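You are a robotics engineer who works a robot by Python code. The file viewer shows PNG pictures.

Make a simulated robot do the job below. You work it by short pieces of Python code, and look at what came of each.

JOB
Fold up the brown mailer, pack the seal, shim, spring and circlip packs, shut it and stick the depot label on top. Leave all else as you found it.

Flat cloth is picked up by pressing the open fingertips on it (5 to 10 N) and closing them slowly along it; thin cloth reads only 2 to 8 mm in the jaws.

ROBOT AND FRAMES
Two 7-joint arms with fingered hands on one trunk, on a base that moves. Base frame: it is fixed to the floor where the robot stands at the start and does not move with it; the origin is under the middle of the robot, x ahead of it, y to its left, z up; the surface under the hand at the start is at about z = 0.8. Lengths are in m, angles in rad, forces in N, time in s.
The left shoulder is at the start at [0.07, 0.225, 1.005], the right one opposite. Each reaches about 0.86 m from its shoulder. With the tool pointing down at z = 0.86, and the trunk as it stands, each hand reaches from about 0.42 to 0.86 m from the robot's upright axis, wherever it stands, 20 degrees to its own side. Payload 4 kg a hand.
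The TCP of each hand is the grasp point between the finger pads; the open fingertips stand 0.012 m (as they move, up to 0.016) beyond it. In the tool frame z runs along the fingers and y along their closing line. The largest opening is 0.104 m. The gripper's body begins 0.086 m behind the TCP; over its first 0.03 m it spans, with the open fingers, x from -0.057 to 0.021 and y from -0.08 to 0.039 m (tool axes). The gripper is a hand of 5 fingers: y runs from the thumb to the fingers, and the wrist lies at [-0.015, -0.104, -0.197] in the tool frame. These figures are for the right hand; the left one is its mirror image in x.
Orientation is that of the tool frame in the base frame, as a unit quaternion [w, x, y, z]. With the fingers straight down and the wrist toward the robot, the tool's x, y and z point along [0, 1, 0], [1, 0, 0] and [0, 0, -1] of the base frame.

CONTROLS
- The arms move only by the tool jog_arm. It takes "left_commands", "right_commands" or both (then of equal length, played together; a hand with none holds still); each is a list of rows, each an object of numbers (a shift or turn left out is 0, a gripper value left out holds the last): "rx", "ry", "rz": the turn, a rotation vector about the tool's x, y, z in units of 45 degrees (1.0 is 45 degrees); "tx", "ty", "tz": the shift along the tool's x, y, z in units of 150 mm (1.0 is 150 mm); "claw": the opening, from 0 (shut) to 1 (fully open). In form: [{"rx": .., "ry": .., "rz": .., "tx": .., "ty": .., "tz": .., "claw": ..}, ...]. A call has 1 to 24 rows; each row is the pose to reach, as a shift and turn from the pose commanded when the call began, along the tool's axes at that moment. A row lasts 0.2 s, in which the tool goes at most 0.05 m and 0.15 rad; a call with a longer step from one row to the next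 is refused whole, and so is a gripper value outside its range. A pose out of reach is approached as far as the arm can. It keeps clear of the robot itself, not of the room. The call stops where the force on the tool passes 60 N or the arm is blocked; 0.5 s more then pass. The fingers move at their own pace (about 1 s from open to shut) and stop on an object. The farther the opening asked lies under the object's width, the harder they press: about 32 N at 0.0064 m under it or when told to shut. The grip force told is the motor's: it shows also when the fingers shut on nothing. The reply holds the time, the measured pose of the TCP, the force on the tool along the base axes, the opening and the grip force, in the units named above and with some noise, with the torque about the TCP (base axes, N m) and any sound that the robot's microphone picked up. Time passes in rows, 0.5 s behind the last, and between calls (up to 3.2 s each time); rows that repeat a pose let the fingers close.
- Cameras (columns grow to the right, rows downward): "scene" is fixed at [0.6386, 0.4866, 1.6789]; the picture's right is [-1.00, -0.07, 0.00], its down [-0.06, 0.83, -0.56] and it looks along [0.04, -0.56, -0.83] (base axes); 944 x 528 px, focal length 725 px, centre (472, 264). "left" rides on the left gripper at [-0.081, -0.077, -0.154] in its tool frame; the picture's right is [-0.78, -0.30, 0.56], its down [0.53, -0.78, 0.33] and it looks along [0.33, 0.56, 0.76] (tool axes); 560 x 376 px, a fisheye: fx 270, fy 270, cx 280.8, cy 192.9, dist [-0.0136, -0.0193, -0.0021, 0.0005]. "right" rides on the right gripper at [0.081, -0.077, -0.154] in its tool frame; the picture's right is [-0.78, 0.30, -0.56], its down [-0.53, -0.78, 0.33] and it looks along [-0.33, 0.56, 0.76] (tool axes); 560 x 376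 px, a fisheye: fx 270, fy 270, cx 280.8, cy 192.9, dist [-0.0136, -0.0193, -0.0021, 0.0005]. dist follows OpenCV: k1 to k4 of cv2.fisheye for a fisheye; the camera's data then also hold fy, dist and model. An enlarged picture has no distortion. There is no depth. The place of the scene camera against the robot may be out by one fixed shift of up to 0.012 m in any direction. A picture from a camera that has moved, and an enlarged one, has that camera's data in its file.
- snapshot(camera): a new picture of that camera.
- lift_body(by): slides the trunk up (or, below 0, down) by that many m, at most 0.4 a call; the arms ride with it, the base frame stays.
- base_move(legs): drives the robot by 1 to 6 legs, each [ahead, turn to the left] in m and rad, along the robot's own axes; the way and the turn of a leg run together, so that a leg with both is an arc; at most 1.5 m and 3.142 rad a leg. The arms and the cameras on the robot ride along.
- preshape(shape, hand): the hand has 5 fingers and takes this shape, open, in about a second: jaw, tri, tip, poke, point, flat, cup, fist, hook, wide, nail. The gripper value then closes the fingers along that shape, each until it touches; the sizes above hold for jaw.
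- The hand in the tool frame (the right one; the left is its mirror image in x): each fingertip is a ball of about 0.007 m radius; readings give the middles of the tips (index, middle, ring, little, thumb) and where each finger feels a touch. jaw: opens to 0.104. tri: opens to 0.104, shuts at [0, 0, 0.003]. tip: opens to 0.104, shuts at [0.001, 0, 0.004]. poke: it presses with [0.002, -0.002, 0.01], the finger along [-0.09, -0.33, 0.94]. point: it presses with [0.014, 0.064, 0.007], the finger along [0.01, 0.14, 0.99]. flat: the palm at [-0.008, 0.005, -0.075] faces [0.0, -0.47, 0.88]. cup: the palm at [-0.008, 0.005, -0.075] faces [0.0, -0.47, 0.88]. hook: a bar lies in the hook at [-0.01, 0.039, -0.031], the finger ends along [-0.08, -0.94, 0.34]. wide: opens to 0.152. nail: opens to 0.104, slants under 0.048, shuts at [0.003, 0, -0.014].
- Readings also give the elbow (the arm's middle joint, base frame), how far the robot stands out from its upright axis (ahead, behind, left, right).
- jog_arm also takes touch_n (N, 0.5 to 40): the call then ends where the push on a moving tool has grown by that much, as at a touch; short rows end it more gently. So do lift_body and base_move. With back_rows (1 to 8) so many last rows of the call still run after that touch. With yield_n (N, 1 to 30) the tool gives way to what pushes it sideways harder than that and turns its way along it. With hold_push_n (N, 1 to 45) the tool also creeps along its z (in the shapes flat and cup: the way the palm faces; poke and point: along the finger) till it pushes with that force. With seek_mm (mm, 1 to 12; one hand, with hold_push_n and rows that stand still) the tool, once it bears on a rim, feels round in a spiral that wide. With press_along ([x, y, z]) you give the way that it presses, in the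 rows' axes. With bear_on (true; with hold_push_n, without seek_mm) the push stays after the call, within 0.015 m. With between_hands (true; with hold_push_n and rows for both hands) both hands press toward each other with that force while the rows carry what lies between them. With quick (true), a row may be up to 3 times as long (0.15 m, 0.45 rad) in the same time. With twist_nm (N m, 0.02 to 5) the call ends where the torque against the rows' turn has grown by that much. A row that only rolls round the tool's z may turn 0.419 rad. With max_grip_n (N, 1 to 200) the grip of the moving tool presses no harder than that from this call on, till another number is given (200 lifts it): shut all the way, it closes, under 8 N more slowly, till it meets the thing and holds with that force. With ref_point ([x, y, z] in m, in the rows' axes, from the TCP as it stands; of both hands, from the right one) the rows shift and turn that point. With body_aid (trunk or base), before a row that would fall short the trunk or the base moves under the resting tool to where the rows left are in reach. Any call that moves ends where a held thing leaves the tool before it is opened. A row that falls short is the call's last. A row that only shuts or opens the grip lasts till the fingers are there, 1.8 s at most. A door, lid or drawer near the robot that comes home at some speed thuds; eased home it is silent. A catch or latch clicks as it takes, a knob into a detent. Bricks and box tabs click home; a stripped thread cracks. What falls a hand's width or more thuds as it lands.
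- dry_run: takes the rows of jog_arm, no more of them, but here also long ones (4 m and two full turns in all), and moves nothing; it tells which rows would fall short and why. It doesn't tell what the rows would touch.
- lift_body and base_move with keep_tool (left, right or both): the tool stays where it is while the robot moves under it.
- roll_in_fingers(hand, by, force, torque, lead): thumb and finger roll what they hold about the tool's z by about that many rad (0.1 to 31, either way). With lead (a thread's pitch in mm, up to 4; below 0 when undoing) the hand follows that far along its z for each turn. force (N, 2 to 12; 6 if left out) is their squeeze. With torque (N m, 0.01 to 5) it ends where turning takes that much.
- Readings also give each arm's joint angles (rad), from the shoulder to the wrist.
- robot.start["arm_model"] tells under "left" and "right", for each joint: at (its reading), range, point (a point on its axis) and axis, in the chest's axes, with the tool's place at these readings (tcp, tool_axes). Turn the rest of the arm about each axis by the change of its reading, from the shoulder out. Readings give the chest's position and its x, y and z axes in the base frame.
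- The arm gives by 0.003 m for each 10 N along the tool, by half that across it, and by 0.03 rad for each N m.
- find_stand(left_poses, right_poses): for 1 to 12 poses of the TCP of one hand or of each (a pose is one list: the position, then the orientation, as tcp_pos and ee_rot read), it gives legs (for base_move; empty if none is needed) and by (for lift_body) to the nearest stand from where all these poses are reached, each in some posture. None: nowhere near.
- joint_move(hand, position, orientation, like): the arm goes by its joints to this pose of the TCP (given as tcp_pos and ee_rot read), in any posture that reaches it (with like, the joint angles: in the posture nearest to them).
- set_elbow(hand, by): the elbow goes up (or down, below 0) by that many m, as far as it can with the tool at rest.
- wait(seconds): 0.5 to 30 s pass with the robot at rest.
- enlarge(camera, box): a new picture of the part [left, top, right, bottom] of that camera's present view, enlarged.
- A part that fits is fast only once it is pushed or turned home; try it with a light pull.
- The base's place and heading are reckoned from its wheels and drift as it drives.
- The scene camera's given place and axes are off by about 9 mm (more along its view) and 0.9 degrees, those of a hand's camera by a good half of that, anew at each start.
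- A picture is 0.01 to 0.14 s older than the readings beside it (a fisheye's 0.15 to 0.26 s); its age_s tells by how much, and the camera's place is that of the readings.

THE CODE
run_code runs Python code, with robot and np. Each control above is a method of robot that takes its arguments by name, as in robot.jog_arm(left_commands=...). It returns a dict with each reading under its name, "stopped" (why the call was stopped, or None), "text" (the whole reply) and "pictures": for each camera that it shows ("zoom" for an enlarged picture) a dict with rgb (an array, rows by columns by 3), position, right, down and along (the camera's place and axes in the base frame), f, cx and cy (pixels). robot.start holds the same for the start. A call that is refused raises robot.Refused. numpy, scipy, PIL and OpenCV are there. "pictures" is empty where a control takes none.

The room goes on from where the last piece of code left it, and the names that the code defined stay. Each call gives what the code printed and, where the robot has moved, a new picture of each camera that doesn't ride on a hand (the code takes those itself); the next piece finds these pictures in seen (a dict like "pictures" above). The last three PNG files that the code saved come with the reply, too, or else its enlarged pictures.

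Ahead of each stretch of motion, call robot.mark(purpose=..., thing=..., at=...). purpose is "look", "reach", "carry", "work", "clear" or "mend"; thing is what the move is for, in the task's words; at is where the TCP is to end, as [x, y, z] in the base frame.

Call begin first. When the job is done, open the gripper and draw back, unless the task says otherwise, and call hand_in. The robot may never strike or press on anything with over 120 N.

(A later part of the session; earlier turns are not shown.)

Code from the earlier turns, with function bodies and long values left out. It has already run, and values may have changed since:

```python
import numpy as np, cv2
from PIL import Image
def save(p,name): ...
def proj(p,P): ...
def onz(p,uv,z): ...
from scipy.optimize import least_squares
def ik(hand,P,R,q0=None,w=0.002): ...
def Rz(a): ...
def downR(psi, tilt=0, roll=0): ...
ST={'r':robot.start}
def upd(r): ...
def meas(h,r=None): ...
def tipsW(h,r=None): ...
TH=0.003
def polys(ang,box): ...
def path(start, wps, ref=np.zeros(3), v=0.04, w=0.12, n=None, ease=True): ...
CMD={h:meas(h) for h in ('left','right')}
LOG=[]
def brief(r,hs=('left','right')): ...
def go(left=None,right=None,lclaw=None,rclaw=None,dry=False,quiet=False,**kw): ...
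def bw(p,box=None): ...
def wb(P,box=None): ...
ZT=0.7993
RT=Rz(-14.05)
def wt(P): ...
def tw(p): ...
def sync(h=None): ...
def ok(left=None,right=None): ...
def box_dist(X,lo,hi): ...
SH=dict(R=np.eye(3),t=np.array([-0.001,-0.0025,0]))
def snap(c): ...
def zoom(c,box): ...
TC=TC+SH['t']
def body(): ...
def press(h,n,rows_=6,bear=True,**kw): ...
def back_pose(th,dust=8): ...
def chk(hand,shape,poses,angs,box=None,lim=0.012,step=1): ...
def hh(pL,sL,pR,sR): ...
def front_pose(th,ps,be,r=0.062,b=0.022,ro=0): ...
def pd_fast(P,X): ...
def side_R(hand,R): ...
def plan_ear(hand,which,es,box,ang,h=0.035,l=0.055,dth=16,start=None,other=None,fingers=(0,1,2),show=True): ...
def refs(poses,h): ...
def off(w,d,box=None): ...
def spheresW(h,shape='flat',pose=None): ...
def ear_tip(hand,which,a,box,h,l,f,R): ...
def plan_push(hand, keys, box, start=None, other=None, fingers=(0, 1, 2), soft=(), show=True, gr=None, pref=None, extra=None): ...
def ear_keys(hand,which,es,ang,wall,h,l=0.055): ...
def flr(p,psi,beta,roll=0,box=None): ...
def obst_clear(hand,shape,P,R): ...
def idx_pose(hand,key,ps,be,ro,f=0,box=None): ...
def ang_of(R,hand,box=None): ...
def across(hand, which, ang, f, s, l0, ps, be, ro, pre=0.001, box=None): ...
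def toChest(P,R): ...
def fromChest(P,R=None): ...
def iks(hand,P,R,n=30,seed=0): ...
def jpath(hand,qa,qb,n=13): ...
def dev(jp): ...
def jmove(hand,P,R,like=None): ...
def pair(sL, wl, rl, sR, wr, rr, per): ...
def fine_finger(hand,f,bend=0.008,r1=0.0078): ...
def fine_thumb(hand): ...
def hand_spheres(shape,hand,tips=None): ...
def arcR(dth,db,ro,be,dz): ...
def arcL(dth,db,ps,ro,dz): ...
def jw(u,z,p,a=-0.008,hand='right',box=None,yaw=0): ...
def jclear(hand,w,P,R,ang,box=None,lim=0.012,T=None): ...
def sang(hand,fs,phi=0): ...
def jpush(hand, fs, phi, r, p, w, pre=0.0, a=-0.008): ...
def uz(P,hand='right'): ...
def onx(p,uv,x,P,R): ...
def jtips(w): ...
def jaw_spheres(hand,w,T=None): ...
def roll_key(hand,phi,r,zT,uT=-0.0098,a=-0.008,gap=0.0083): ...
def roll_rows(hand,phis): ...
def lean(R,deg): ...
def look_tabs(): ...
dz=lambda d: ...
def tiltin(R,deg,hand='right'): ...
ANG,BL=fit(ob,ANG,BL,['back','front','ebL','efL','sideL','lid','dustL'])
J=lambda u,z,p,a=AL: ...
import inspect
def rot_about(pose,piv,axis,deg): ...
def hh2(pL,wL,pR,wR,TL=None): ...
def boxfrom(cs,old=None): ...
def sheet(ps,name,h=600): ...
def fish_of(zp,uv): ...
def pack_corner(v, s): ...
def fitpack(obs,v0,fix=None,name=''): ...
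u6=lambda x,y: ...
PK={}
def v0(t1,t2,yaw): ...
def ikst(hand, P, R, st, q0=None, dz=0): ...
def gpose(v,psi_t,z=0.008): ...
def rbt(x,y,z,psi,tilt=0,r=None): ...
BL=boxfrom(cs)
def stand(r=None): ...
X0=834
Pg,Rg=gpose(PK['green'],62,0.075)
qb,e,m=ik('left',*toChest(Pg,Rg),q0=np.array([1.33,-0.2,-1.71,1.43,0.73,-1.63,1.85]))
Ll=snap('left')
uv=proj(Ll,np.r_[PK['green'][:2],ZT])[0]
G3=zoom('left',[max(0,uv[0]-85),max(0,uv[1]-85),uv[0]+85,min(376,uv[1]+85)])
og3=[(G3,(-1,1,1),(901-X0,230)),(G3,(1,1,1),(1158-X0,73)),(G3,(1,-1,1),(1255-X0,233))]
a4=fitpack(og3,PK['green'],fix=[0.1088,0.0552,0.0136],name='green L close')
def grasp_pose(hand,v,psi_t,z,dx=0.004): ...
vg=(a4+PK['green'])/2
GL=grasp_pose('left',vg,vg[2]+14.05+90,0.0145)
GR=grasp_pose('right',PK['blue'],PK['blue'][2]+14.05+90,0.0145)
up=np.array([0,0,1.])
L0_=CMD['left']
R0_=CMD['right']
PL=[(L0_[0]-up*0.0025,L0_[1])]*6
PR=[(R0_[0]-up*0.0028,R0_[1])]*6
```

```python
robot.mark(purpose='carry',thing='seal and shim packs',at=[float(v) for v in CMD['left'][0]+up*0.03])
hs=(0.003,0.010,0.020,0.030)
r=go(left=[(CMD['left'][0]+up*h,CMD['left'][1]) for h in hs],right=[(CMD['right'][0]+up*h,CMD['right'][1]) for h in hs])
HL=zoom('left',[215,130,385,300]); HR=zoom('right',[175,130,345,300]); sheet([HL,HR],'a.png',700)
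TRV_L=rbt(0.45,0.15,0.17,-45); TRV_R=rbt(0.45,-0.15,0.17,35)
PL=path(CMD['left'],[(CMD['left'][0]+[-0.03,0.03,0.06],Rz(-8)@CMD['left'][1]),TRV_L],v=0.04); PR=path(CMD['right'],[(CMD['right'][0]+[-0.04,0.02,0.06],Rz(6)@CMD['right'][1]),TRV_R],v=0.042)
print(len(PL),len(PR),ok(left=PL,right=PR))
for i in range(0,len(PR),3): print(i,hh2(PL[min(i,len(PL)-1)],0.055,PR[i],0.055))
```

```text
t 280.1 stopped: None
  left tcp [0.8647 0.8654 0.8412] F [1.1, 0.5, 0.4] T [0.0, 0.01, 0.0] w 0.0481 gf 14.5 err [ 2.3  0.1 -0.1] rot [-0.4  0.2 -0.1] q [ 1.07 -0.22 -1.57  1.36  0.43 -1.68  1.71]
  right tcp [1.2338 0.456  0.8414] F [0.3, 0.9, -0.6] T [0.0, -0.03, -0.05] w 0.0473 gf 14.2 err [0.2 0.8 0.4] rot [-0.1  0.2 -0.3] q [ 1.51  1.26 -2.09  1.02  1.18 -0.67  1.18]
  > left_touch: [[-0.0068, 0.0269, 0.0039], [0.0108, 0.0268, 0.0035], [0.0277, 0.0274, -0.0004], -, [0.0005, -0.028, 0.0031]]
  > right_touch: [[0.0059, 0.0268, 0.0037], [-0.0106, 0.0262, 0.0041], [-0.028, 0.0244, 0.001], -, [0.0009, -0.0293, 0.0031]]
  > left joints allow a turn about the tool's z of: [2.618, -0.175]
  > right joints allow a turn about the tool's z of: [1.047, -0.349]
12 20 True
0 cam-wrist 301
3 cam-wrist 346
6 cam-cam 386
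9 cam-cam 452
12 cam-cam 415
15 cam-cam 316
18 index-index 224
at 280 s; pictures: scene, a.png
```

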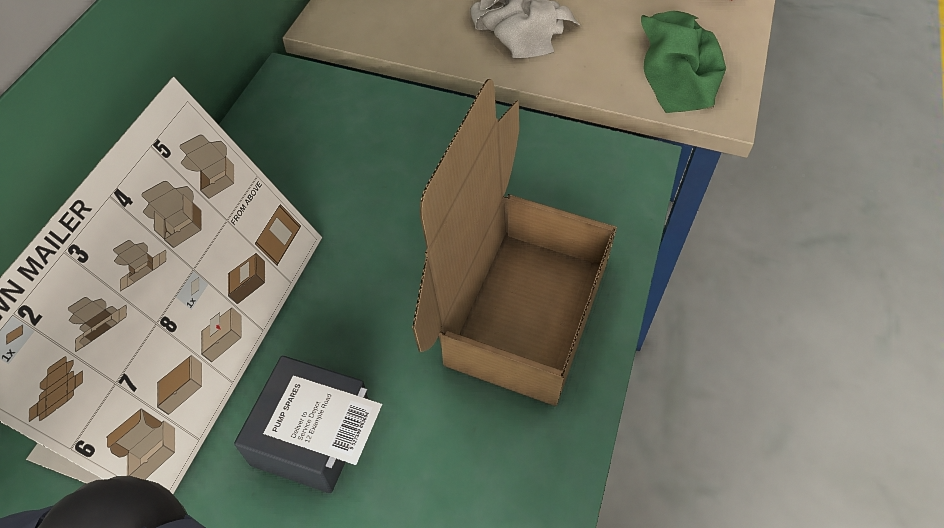

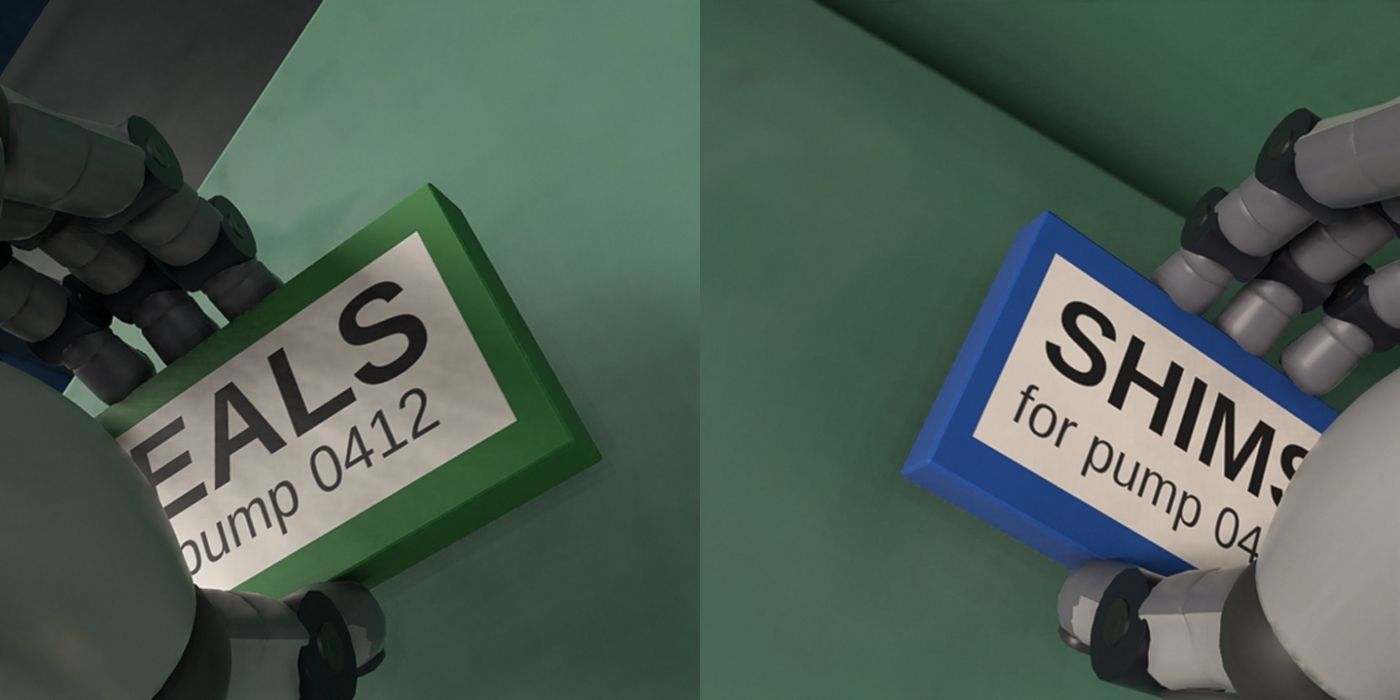

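```python
PL=path(CMD['left'],[(CMD['left'][0]+[-0.03,0.03,0.06],Rz(-8)@CMD['left'][1]),TRV_L],n=20)
robot.mark(purpose='carry',thing='seal and shim packs',at=[float(v) for v in PL[-1][0]])
r=go(left=PL,right=PR)
def simlegs(s,legs):
    s=np.array(s,float); out=[]
    for d,th in legs:
        for k in range(10):
            h=np.radians(s[2])+th/20; s[:2]+=d/10*np.array([np.cos(h),np.sin(h)]); s[2]+=np.degrees(th)/10; out.append(s.copy())
    return out
S1=np.array([-0.42,0.47,-7]); s0=stand()
sol=least_squares(lambda v:(simlegs(s0,[[-0.2,v[0]],[v[1],0],[0,v[2]]])[-1]-S1)*[1,1,0.01],[0.4,-0.4,-1.4]).x
legs=[[-0.2,float(sol[0])],[float(sol[1]),0.0],[0.0,float(sol[2])]]; print(legs)
X,Y,h=r['robot x, y, heading']
loc={k:Rz(-np.degrees(h))@(np.array(r[k])-[X,Y,0]) for k in ('left_tcp_pos','right_tcp_pos','left_elbow','right_elbow')}; print(loc)
for s in simlegs(s0,legs)[4::5]: print(s.round(2),{k:(s[:2]+(Rz(s[2])@v)[:2]).round(2) for k,v in loc.items()})
print(ok(left=path(CMD['left'],[rbt(0.57,0.10,0.14,-90),rbt(0.575,0.04,0.015,-90)])),ok(right=path(CMD['right'],[rbt(0.57,-0.06,0.14,90),rbt(0.575,-0.04,0.015,90)])))
```

```text
t 284.6 stopped: None
  left tcp [0.6511 1.1031 0.9685] F [-0.3, -0.1, -0.3] T [-0.01, 0.02, 0.02] w 0.048 gf 14.4 err [ 2.3 -1.2 -0.8] rot [-0.2 -0.2  0.2] q [ 1.3   1.07 -1.37  2.22  1.2  -1.01  0.42]
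  right tcp [0.8339 0.8681 0.9687] F [-0.5, 0.4, -1.0] T [-0.01, -0.02, 0.0] w 0.047 gf 13.8 err [-0.7 -0.7 -0.6] rot [-0.1 -0.2  0.3] q [ 1.8   1.04 -1.94  2.27  1.08 -0.87  0.81]
  > left_touch: [[-0.0063, 0.0265, 0.0042], [0.0107, 0.0275, 0.004], [0.0267, 0.0272, 0.0007], -, [-0.0001, -0.0278, 0.0029]]
  > right_touch: [[0.0062, 0.0263, 0.0037], [-0.0107, 0.026, 0.0035], [-0.0268, 0.0241, 0.0009], -, [-0.0005, -0.0291, 0.0027]]
  > left joints allow a turn about the tool's z of: [3.491, -2.269]
  > right joints allow a turn about the tool's z of: [2.094, -3.665]
[[-0.2, 0.41285412909428404], [-0.4159741239644909, 0.0], [0.0, -1.4482459366390905]]
{'left_tcp_pos': array([0.4511, 0.1476, 0.9685]), 'right_tcp_pos': array([ 0.449 , -0.1501,  0.9687]), 'left_elbow': array([0.2409, 0.5078, 1.1544]), 'right_elbow': array([ 0.249 , -0.4981,  1.2286])}
[-0.29  0.97 64.15] {'left_tcp_pos': array([-0.22,  1.44]), 'right_tcp_pos': array([0.05, 1.31]), 'left_elbow': array([-0.64,  1.41]), 'right_elbow': array([0.27, 0.97])}
[-0.32  0.87 75.98] {'left_tcp_pos': array([-0.35,  1.35]), 'right_tcp_pos': array([-0.06,  1.27]), 'left_elbow': array([-0.75,  1.23]), 'right_elbow': array([0.22, 0.99])}
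[-0.37  0.67 75.98] {'left_tcp_pos': array([-0.4 ,  1.15]), 'right_tcp_pos': array([-0.12,  1.07]), 'left_elbow': array([-0.8 ,  1.03]), 'right_elbow': array([0.17, 0.79])}
[-0.42  0.47 75.98] {'left_tcp_pos': array([-0.45,  0.94]), 'right_tcp_pos': array([-0.17,  0.87]), 'left_elbow': array([-0.85,  0.83]), 'right_elbow': array([0.12, 0.59])}
[-0.42  0.47 34.49] {'left_tcp_pos': array([-0.13,  0.85]), 'right_tcp_pos': array([0.04, 0.6 ]), 'left_elbow': array([-0.51,  1.02]), 'right_elbow': array([0.07, 0.2 ])}
[-0.42  0.47 -7.  ] {'left_tcp_pos': array([0.05, 0.56]), 'right_tcp_pos': array([0.01, 0.27]), 'left_elbow': array([-0.12,  0.94]), 'right_elbow': array([-0.23, -0.05])}
True True
at 285 s; pictures: scene
```

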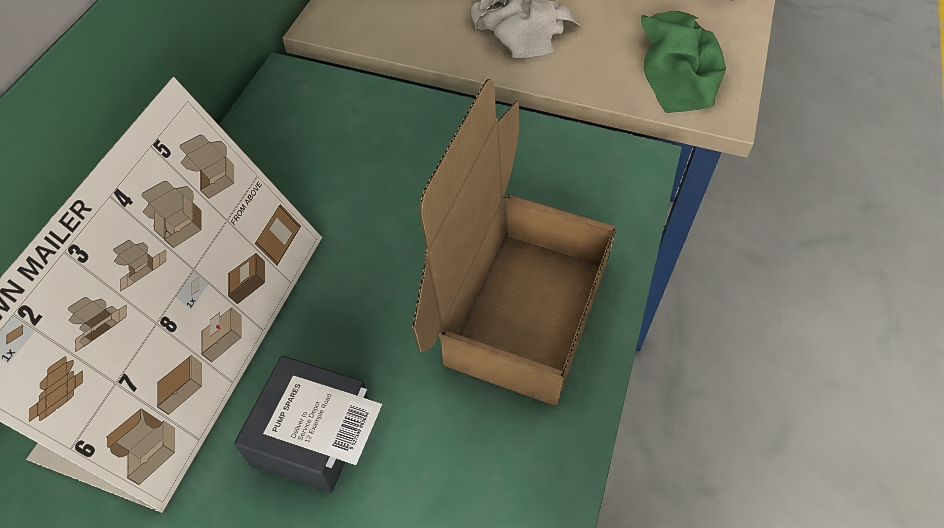

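```python
robot.mark(purpose='carry',thing='seal and shim packs',at=[float(v) for v in tw([0.05,0.56,0.17])])
r=upd(robot.base_move(legs=legs)); LOG.append(r); sync(); brief(r); print(stand())
Rr=snap('right'); Ll=snap('left'); sheet([Ll,Rr],'b.png',640)
```

```text
t 292.2 stopped: None
  left tcp [0.5276 0.145  0.9689] F [-0.1, 0.0, -0.6] T [-0.01, -0.02, 0.0] w 0.0477 gf 14.0 err [0. 0. 0.] rot [0. 0. 0.] q [ 1.3   1.07 -1.36  2.22  1.21 -1.01  0.41]
  right tcp [ 0.4142 -0.132   0.9689] F [-0.5, 0.3, -0.6] T [0.02, 0.0, 0.04] w 0.0465 gf 13.9 err [0. 0. 0.] rot [0. 0. 0.] q [ 1.79  1.04 -1.93  2.27  1.08 -0.87  0.81]
  > left_touch: [[-0.0061, 0.0274, 0.0039], [0.0115, 0.0273, 0.0038], [0.0277, 0.0268, -0.0003], -, [-0.0003, -0.0285, 0.0031]]
  > right_touch: [[0.0065, 0.026, 0.0039], [-0.0109, 0.0253, 0.0036], [-0.0266, 0.0249, 0.0008], -, [0.0012, -0.0285, 0.0028]]
[-0.4296  0.4585 -8.3526]
at 292 s; pictures: scene, b.png
```

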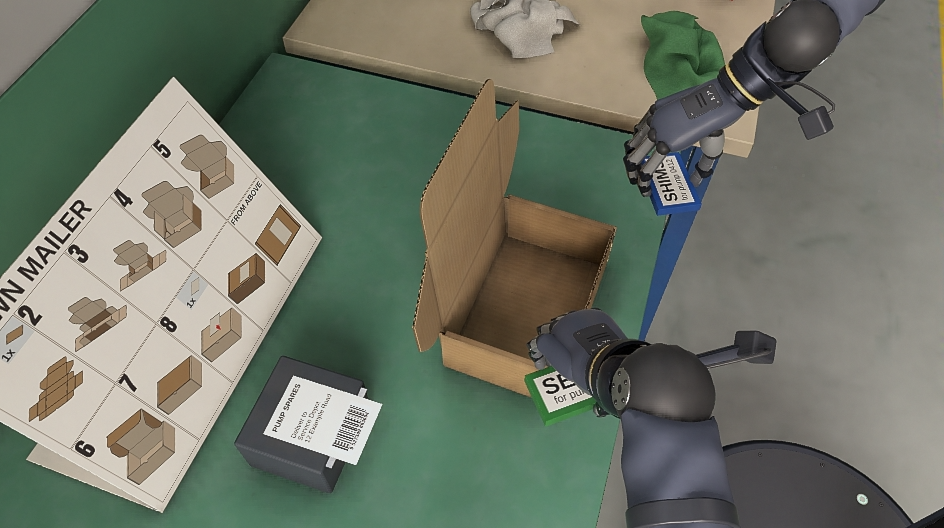

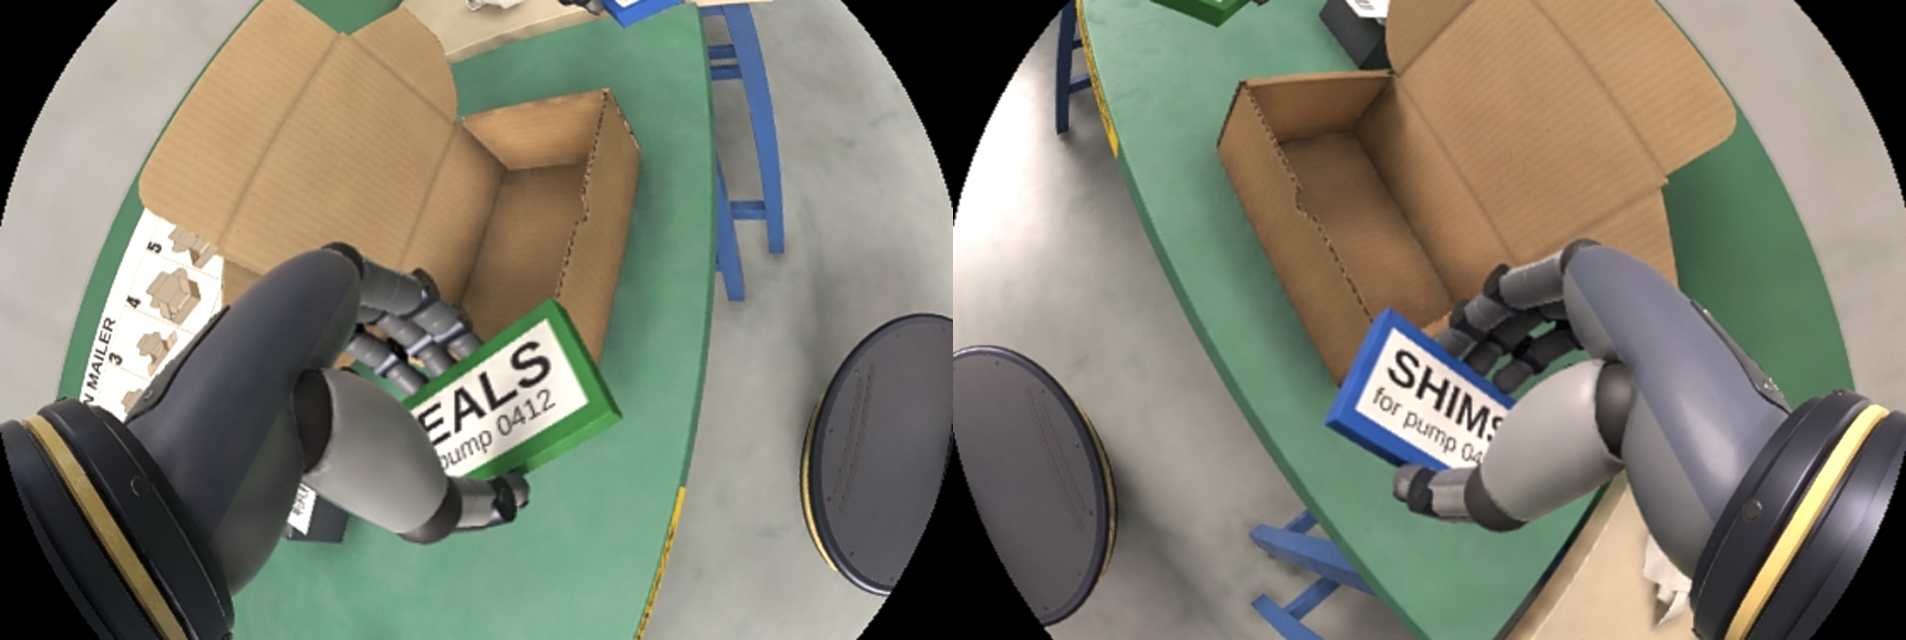

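```python
SR=zoom('scene',[610,125,750,225]); SL=zoom('scene',[505,315,645,435])
def drawpts(p,X,col=(255,0,255),rad=0.007,img=None):
    img=np.ascontiguousarray(np.asarray(p['rgb']).astype(np.uint8)) if img is None else img
    for x in np.atleast_2d(X):
        uv=proj(p,x)[0]; rr=p['f']*rad/((x-p['position'])@np.array(p['along'])); cv2.circle(img,(int(uv[0]*16),int(uv[1]*16)),int(rr*16),col,1,cv2.LINE_AA,4)
    return img
Image.fromarray(drawpts(SR,tipsW('right'))).save('a.png'); Image.fromarray(drawpts(SL,tipsW('left'))).save('b.png')
HL=zoom('left',[215,130,385,300]); HR=zoom('right',[175,130,345,300]); sheet([HL,HR],'c.png',560)
print(SH)
```

```text
{'R': array([[1., 0., 0.],
       [0., 1., 0.],
       [0., 0., 1.]]), 't': array([-0.001 , -0.0025,  0.    ])}
at 292 s; pictures: a.png, b.png, c.png
```

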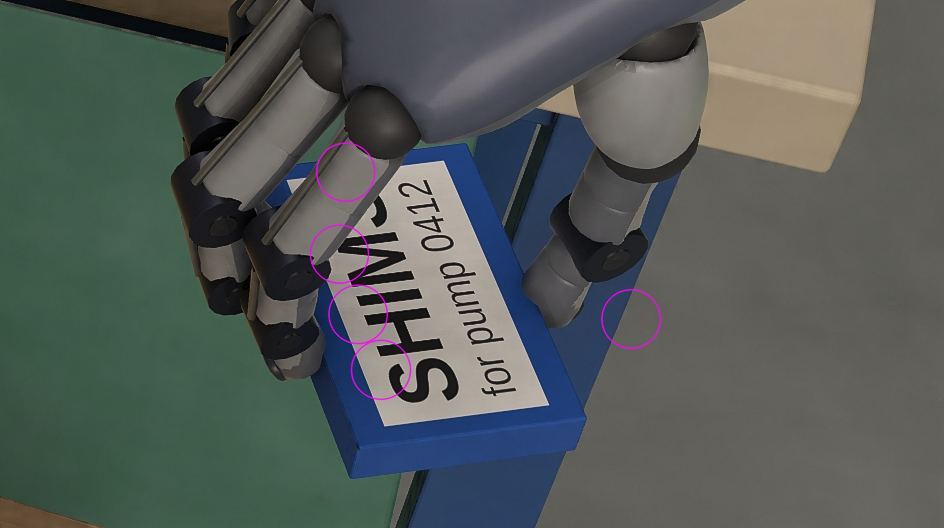

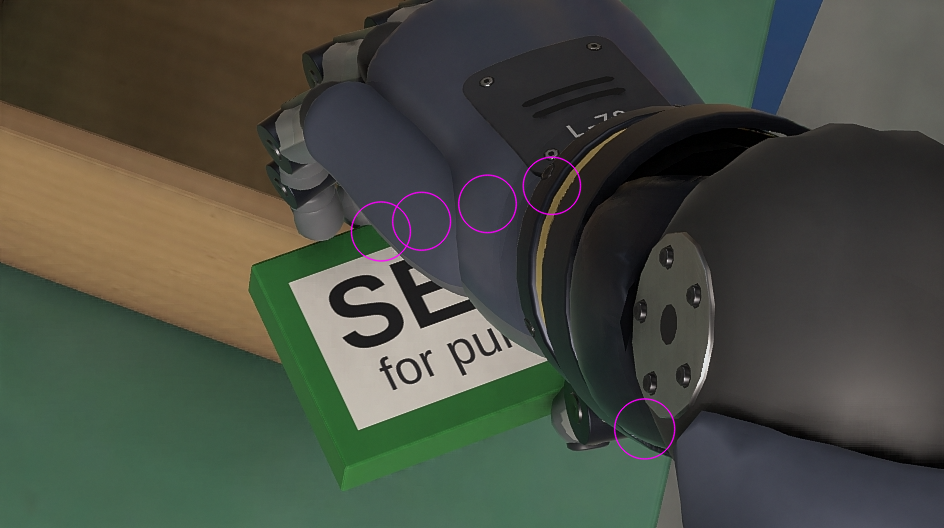

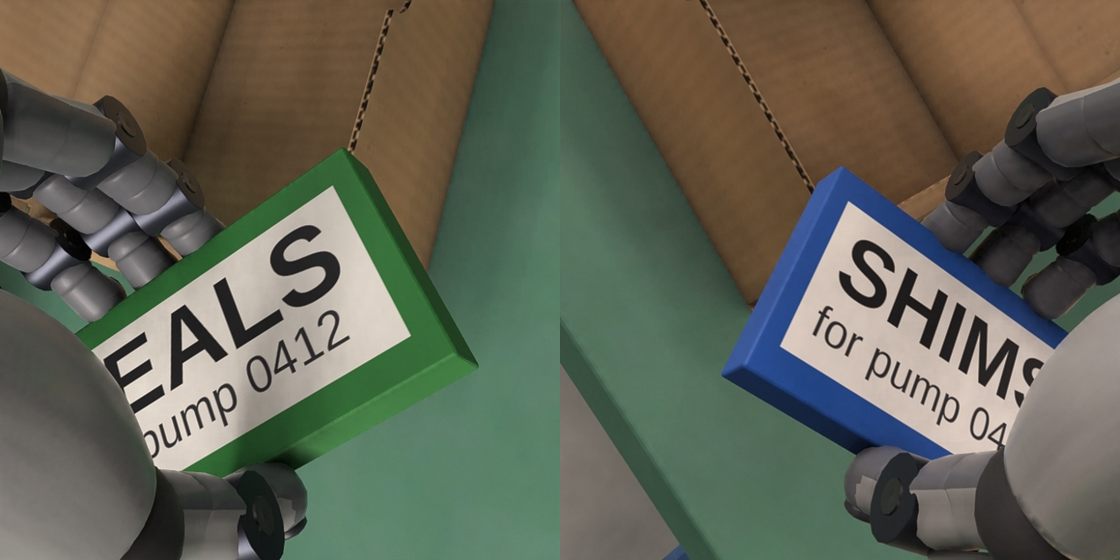

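```python
CL=zoom('left',[255,35,395,125]); CR=zoom('right',[140,15,280,115]); sheet([CL,CR],'a.png',800)
tR=tipsW('right'); tL=tipsW('left')
obsS=[(SR,(552,292),tR[4]),(SR,(297,349),tR[0]),(SL,(318,212),tL[3]),(SL,(580,418),tL[4])]
for p,uv,X in obsS: print((X-onz(p,uv,X[2]))*1000)
```

```text
[-17.8868   7.1433   0.    ]
[-19.3186   4.9781   0.    ]
[-14.8358   3.9914   0.    ]
[-14.8444   1.5932   0.    ]
at 292 s; pictures: a.png
```

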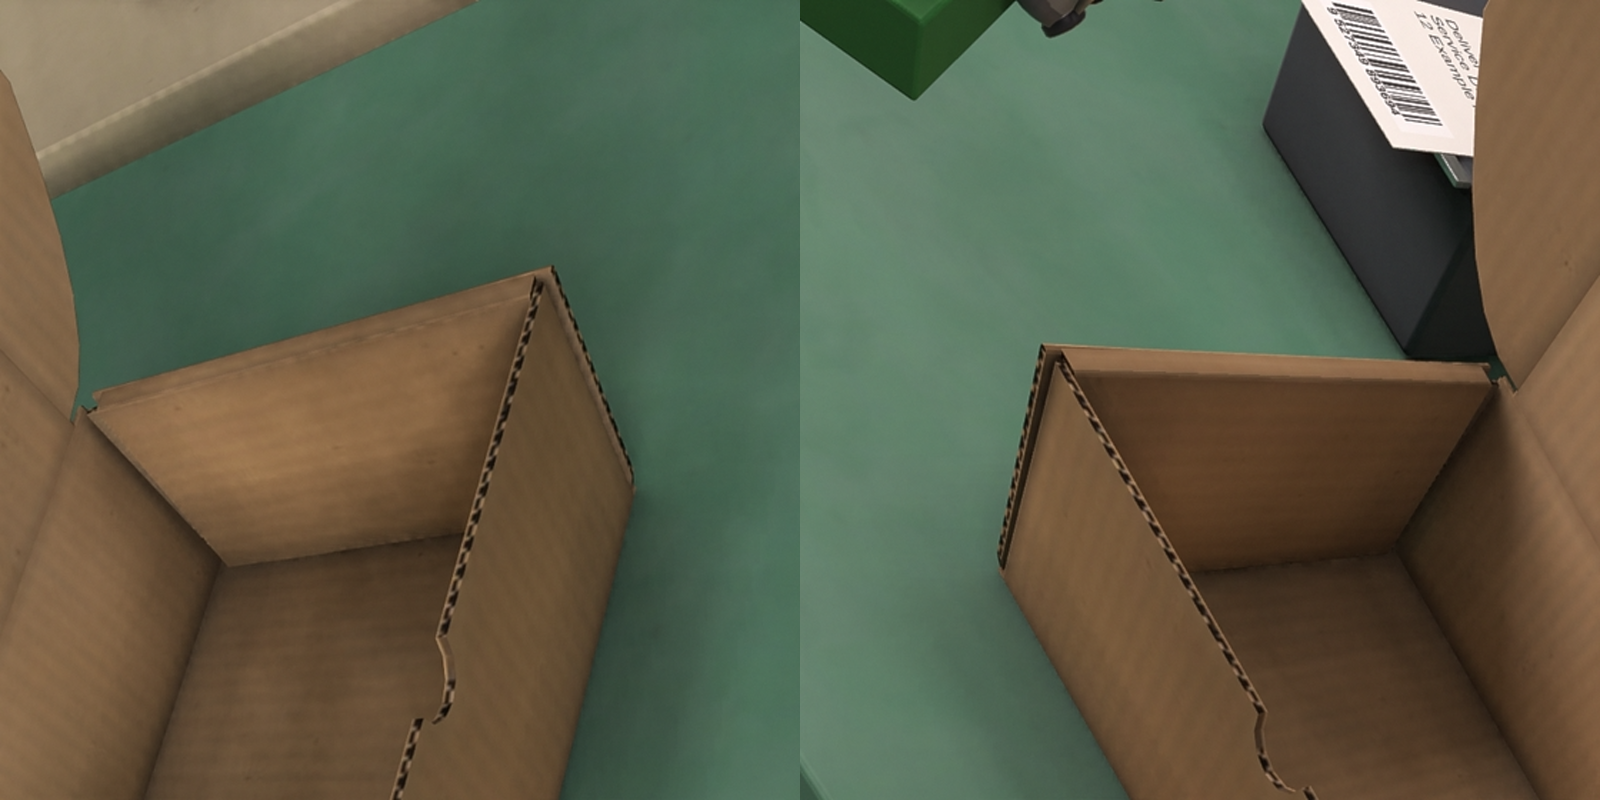

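```python
s_=560/800
obsH=[(CL,(553*s_,266*s_),bw([-0.0785,-0.1195,0.0855],BL)),(CL,(95*s_,391*s_),bw([0.0785,-0.1195,0.0855],BL)),(CR,((1043-800)*s_,344*s_),bw([-0.0785,0.1195,0.0855],BL)),(CR,((1487-800)*s_,364*s_),bw([0.0785,0.1195,0.0855],BL))]
for p,uv,X in obsH: print((onz(p,uv,X[2])-X)*1000)
c0=np.array([0.53,-0.02,0])
def Tf(v,X): return c0+Rz(v[2])@(X-c0)+[v[0],v[1],0]
def res(v):
    o=[(Tf(v,onz(p,uv,X[2]))-X)[:2]*1000 for p,uv,X in obsS]+[(Tf(v,X)-onz(p,uv,X[2]))[:2]*500 for p,uv,X in obsH]; return np.concatenate(o)
sol=least_squares(res,[0,0,0]); v=sol.x; print(v,sol.fun.round(1))
def apply_drift(v):
    global TC,RT,BL
    Rd=Rz(v[2]); td=Tf(v,np.zeros(3))
    SH['t']=Rd@SH['t']+td; SH['R']=Rd@SH['R']; TC=Rd@TC+td; RT=Rd@RT
    BL=dict(BL); BL['C']=Rd@BL['C']+td; BL['yaw']=BL['yaw']+v[2]; BL['R']=Rz(BL['yaw'])
apply_drift(v); TY=np.degrees(np.arctan2(RT[1,0],RT[0,0])); print(TY,BL['C'],BL['yaw'])
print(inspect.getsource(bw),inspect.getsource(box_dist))
```

```text
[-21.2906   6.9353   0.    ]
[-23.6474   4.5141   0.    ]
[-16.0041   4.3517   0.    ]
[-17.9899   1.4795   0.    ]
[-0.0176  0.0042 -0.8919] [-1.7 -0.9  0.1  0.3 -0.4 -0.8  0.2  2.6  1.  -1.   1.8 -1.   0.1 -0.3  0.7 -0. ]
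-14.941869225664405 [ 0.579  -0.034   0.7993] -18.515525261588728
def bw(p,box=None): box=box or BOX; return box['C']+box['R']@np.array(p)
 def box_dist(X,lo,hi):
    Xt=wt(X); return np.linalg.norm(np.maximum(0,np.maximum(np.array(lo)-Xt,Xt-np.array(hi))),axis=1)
at 292 s; pictures: none, as the robot has not moved
```

```python
def bp(a,b,z,psi,tilt=1.0): return bw([a,b,z],BL),BL['R']@downR(psi,tilt)
print(wb(CMD['left'][0],BL),wb(CMD['right'][0],BL))
PL=path(CMD['left'],[bp(-0.02,0.062,0.135,-82),bp(0.002,0.040,0.095,-90),bp(0.003,0.040,0.04,-90),bp(0.003,0.040,0.0165,-90)],v=0.026,w=0.11)
def packpts(P,R,L,W,H,cx,zb):
    g=np.array([[cx+sx*L/2,sy*W/2,zb-h] for sx in (-1,-.5,0,.5,1) for sy in (-1,0,1) for h in (0,H)]); return g@R.T+P
def pclear(X,ang=None):
    return {n:round(float((pd_fast(Q,X)-TH/2).min()*1000)) for n,Q in polys(ang or ANG,BL).items() if (pd_fast(Q,X)-TH/2).min()<0.012}
for i,(P,R) in enumerate(PL):
    c_=jclear('left',0.056,P,R,ANG,lim=0.010); d_=pclear(packpts(P,R,0.109,0.055,0.0136,0.004,0.0125))
    if c_ or d_: print(i,c_,d_)
print(len(PL))
if ok(left=PL):
    robot.mark(purpose='carry',thing='seal pack',at=[float(v) for v in PL[-1][0]])
    r=go(left=PL)
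    print(wb(meas('left')[0],BL))
sheet([zoom('left',[200,60,440,330]),zoom('right',[140,15,300,175])],'a.png',700)
```

```text
[-0.1056  0.1534  0.1696] [-0.1251 -0.1452  0.1696]
11 {'base': 'thumb 8', 'dustL': 'wrist 9'} {'base': 6}
12 {'base': 'thumb 3', 'dustL': 'wrist 8', 'table': 'thumb 6'} {'base': 1}
13
t 295.3 stopped: None
  left tcp [0.5946 0.0026 0.816 ] F [0.3, -0.1, -0.9] T [-0.04, 0.01, 0.01] w 0.0481 gf 13.9 err [ 0.1 -0.4  0.2] rot [ 0.1  0.1 -0.1] q [ 1.1   0.45 -1.37  1.24  1.7  -0.97 -0.94]
  > left_touch: [[-0.0066, 0.0276, 0.0038], [0.0112, 0.0266, 0.004], [0.0279, 0.0268, -0.0001], -, [-0.0008, -0.0279, 0.0039]]
  > right_touch: [[0.0057, 0.0262, 0.0041], [-0.0106, 0.0255, 0.0035], [-0.0277, 0.0259, 0.0021], -, [0.0005, -0.0294, 0.0027]]
  > left joints allow a turn about the tool's z of: [1.047, -3.665]
[0.0032 0.0397 0.0167]
at 295 s; pictures: scene, a.png
```

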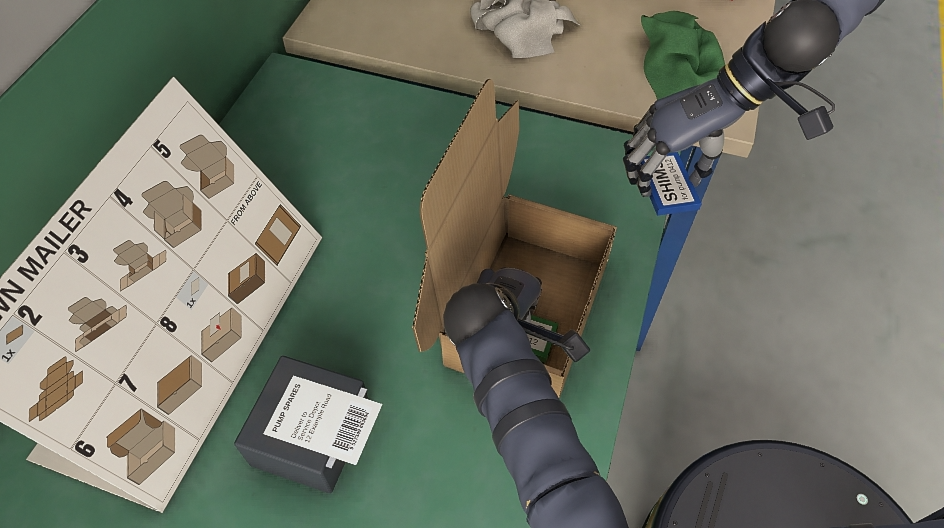

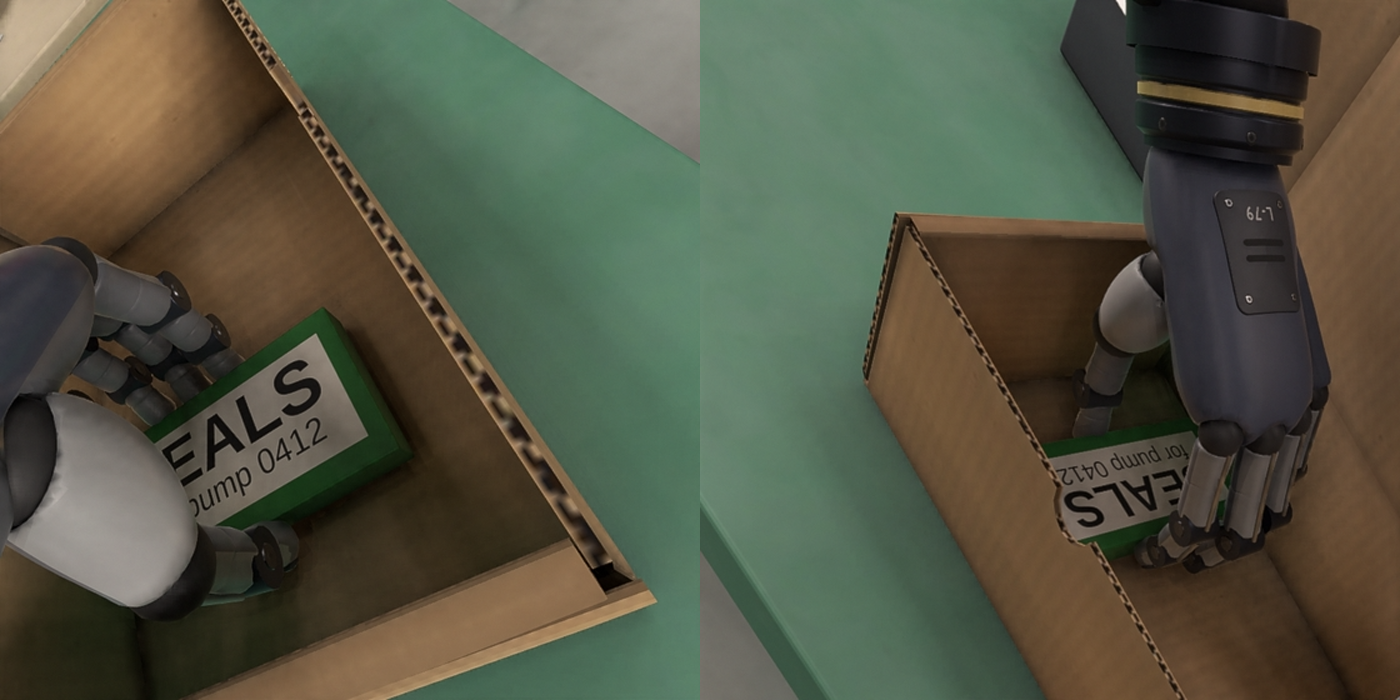

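```python
def tp(t1,t2,z,psi,tilt=1.0): return tw([t1,t2,z]),downR(psi+TY,tilt)
down=bp(0.003,0.040,0.0155,-90)
preRed=tp(0.205,0.855,0.085,-28.8)
PL=[down]*3+path(down,[bp(0.001,0.040,0.06,-90),bp(-0.015,0.055,0.125,-88),bp(-0.03,0.20,0.15,-70),preRed],v=0.042,w=0.12)
cL=[None,0.068/0.104,0.068/0.104]+[0.068/0.104]*(len(PL)-3)
PR=[CMD['right']]*7+path(CMD['right'],[bp(-0.02,-0.062,0.135,80),bp(0.002,-0.040,0.095,90),bp(0.003,-0.040,0.04,90),bp(0.003,-0.040,0.017,90)],v=0.026,w=0.11)
print(len(PL),len(PR))
for i in range(max(len(PL),len(PR))):
    a_=PL[min(i,len(PL)-1)]; b_=PR[min(i,len(PR)-1)]
    print(i,hh2(a_,0.068,b_,0.054),jclear('left',0.068,*a_,ANG,lim=0.008),jclear('right',0.054,*b_,ANG,lim=0.008),pclear(packpts(*b_,0.09,0.053,0.012,-0.004,0.0135)))
print(ok(left=PL,right=PR))
```

```text
20 23
0 index-index 163 {'base': 'thumb 2', 'table': 'thumb 5'} {} {}
1 index-index 163 {'base': 'thumb 2', 'table': 'thumb 5'} {} {}
2 index-index 163 {'base': 'thumb 2', 'table': 'thumb 5'} {} {}
3 index-index 161 {} {} {}
4 index-index 154 {} {} {}
5 index-index 142 {} {} {}
6 index-index 131 {} {} {}
7 index-index 140 {} {} {}
8 index-index 162 {} {} {}
9 index-index 191 {} {} {}
10 index-index 219 {} {} {}
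11 index-index 244 {} {} {}
12 index-index 271 {} {} {}
13 index-index 299 {} {} {}
14 index-index 329 {} {} {}
15 index-index 359 {} {} {}
16 index-middle 389 {} {} {}
17 index-middle 409 {} {} {}
18 index-middle 427 {} {} {}
19 index-ring 435 {} {} {}
20 index-ring 437 {} {} {}
21 index-ring 438 {} {'base': 'thumb 8'} {'base': 4}
22 index-ring 438 {} {'base': 'thumb 3', 'table': 'thumb 6'} {'base': 0}
True
at 295 s; pictures: scene
```

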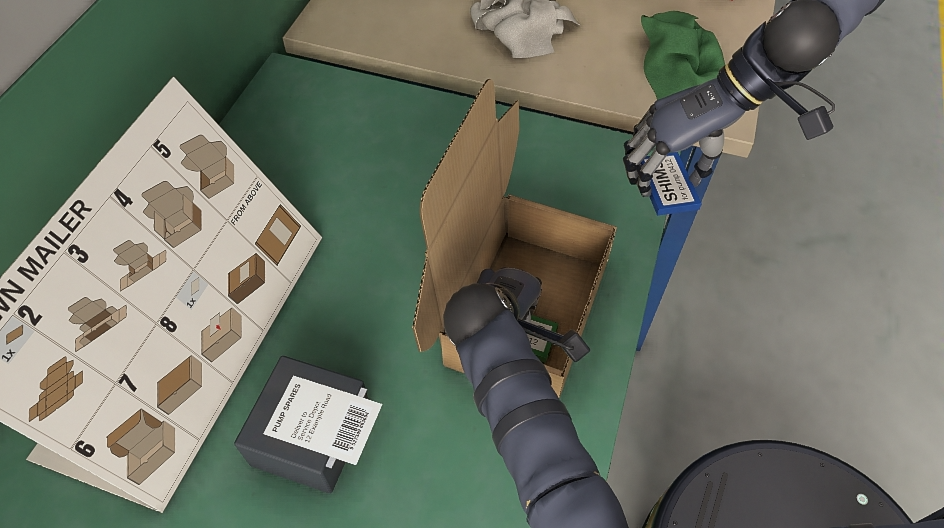

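```python
robot.mark(purpose='carry',thing='shim pack',at=[float(v) for v in PR[-1][0]])
r=go(left=PL,right=PR,lclaw=cL)
print(wb(meas('right')[0],BL))
Ll=snap('left'); uv=proj(Ll,tw([0.222,0.85,0.01]))[0]; RD=zoom('left',[max(0,uv[0]-75),max(0,uv[1]-75),uv[0]+75,min(376,uv[1]+75)]); sheet([Ll,RD],'a.png',560)
save(zoom('scene',[430,180,640,420]),'b.png')
```

```text
t 301.3 stopped: None
  left tcp [0.7535 0.4108 0.8841] F [0.2, -0.3, 0.1] T [0.05, 0.01, -0.01] w 0.069 gf 0.0 err [-0.6  0.2 -0.2] rot [-0.3 -0.3 -0.4] q [ 1.08  1.31 -1.31  1.4   1.77 -0.71 -0.45]
  right tcp [ 0.568  -0.0728  0.8148] F [-0.4, -0.4, -0.1] T [-0.03, 0.0, -0.01] w 0.0463 gf 14.2 err [-1.1  0.1 -1.5] rot [-0.  -0.3 -0. ] q [ 1.3   0.4  -1.69  1.14  2.07 -0.89 -1.18]
  > right_touch: [[0.0052, 0.0259, 0.004], [-0.0109, 0.0262, 0.0041], [-0.0273, 0.0258, 0.0008], -, [0.0, -0.0304, 0.0042]]
  > left joints allow a turn about the tool's z of: [1.396, -3.316]
  > right joints allow a turn about the tool's z of: [0.524, -0.873]
[ 0.0019 -0.0403  0.0155]
at 301 s; pictures: scene, a.png, b.png
```

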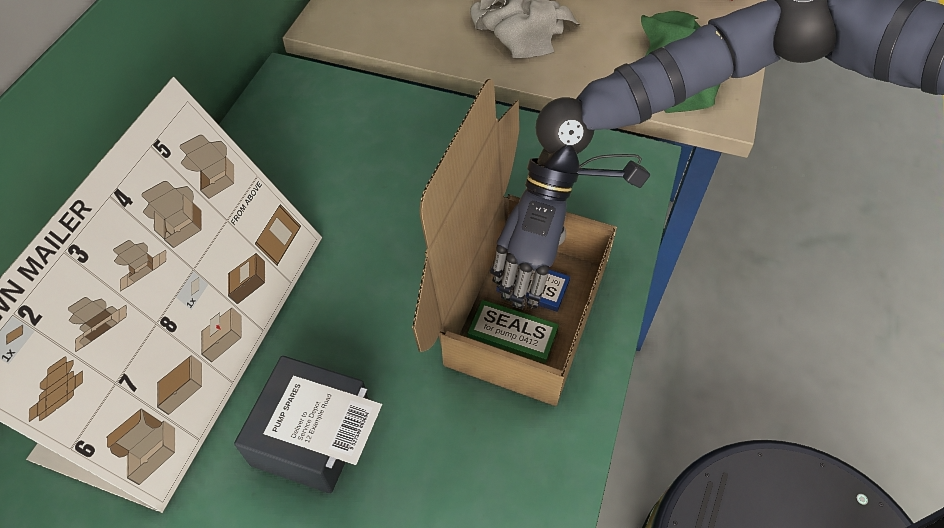

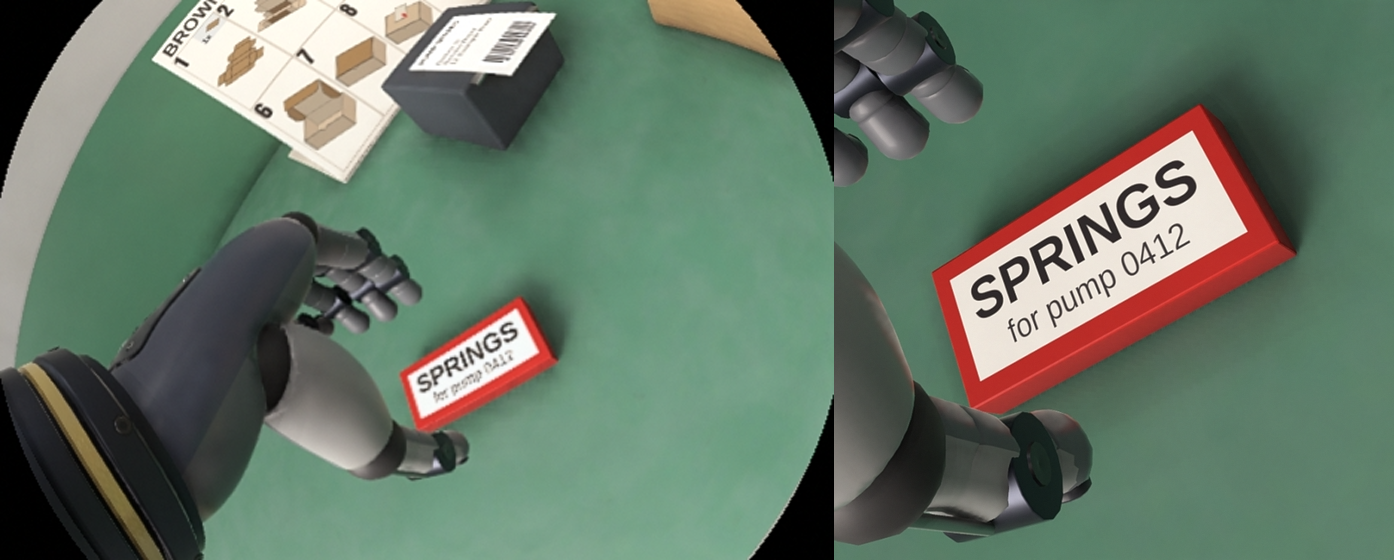

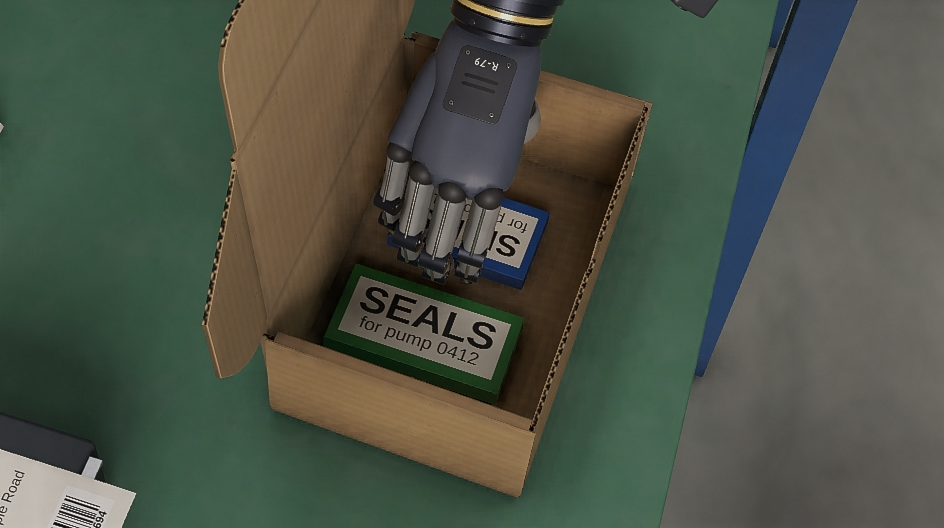

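```python
DZ1=zoom('left',[245,0,395,110]); SH1=zoom('left',[95,0,315,130])
orr=[(RD,(-1,1,1),(932-X0,271)),(RD,(1,1,1),(1199-X0,104)),(RD,(1,-1,1),(1279-X0,238)),(RD,(-1,-1,1),(970-X0,405)),(RD,(1,-1,0),(1295-X0,254)),(RD,(1,1,0),(1222-X0,126))]
v=fitpack(orr,list(tw([0.222,0.85,0])[:2])+[-118.8+TY,0.1,0.044,0.0155],name='red'); PK['red']=v
def grasp_pose(hand,v,psi,z,dx=0.004):
    R=downR(psi,1.0); s=1 if hand=='right' else -1
    return np.array([v[0],v[1],ZT+z])+R[:,0]*s*dx,R
GL=grasp_pose('left',v,v[2]+90,0.013)
PL=path(CMD['left'],[(GL[0]+up*0.03,GL[1]),GL],v=0.012)
WR_=bp(-0.07,-0.17,0.24,50,10)
P0,R0=CMD['right']
PR=[CMD['right']]*2+path(CMD['right'],[(P0+up*0.045,R0),bp(-0.012,-0.052,0.125,88),WR_],v=0.036,w=0.11)
print(len(PL),len(PR))
for i,b_ in enumerate(PR):
    c_=jclear('right',0.062,*b_,ANG,lim=0.008)
    if c_: print(i,c_)
N=len(PR); cL=[None]*(len(PL)-1)+[0.062/0.104]; 
if ok(left=PL,right=PR):
    robot.mark(purpose='reach',thing='spring pack',at=[float(x) for x in GL[0]])
    r=go(left=PL,right=PR,rclaw=0.062/0.104)
    print(wt(tipsW('left'))[:,2])
sheet([zoom('left',[215,130,385,300]),DZ1,SH1],'a.png',620)
```

```text
red t [0.2196 0.852 ] yaw_t -119.8 LWH [0.0987 0.0433 0.0176] res [0.1 0.2 0.9 0.2 0.3 0.5]
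9 14
0 {'base': 'thumb 3', 'table': 'thumb 6'}
1 {'base': 'thumb 3', 'table': 'thumb 6'}
t 304.5 stopped: None
  left tcp [0.763  0.4006 0.8121] F [-0.1, -0.9, 0.1] T [0.07, 0.0, 0.03] w 0.0686 gf 0.0 err [-1.6 -0.5 -0.2] rot [-0.2 -0.3 -0.3] q [ 0.96  1.19 -1.31  1.25  1.82 -0.6  -0.56]
  right tcp [ 0.459  -0.1726  1.039 ] F [0.1, 0.6, 0.3] T [0.04, -0.02, 0.03] w 0.0634 gf 0.0 err [ 0.4  0.4 -0.3] rot [ 0.2 -0.  -0.2] q [ 1.81  1.13 -1.8   2.01  1.74 -0.7  -0.1 ]
  > left_touch: [-, -, -, -, [-0.004, -0.0472, 0.0107]]
  > left joints allow a turn about the tool's z of: [1.047, 0.0]
  > right joints allow a turn about the tool's z of: [2.793, -2.967]
[0.0096 0.0104 0.0122 0.0257 0.0093]
at 304 s; pictures: scene, a.png
```

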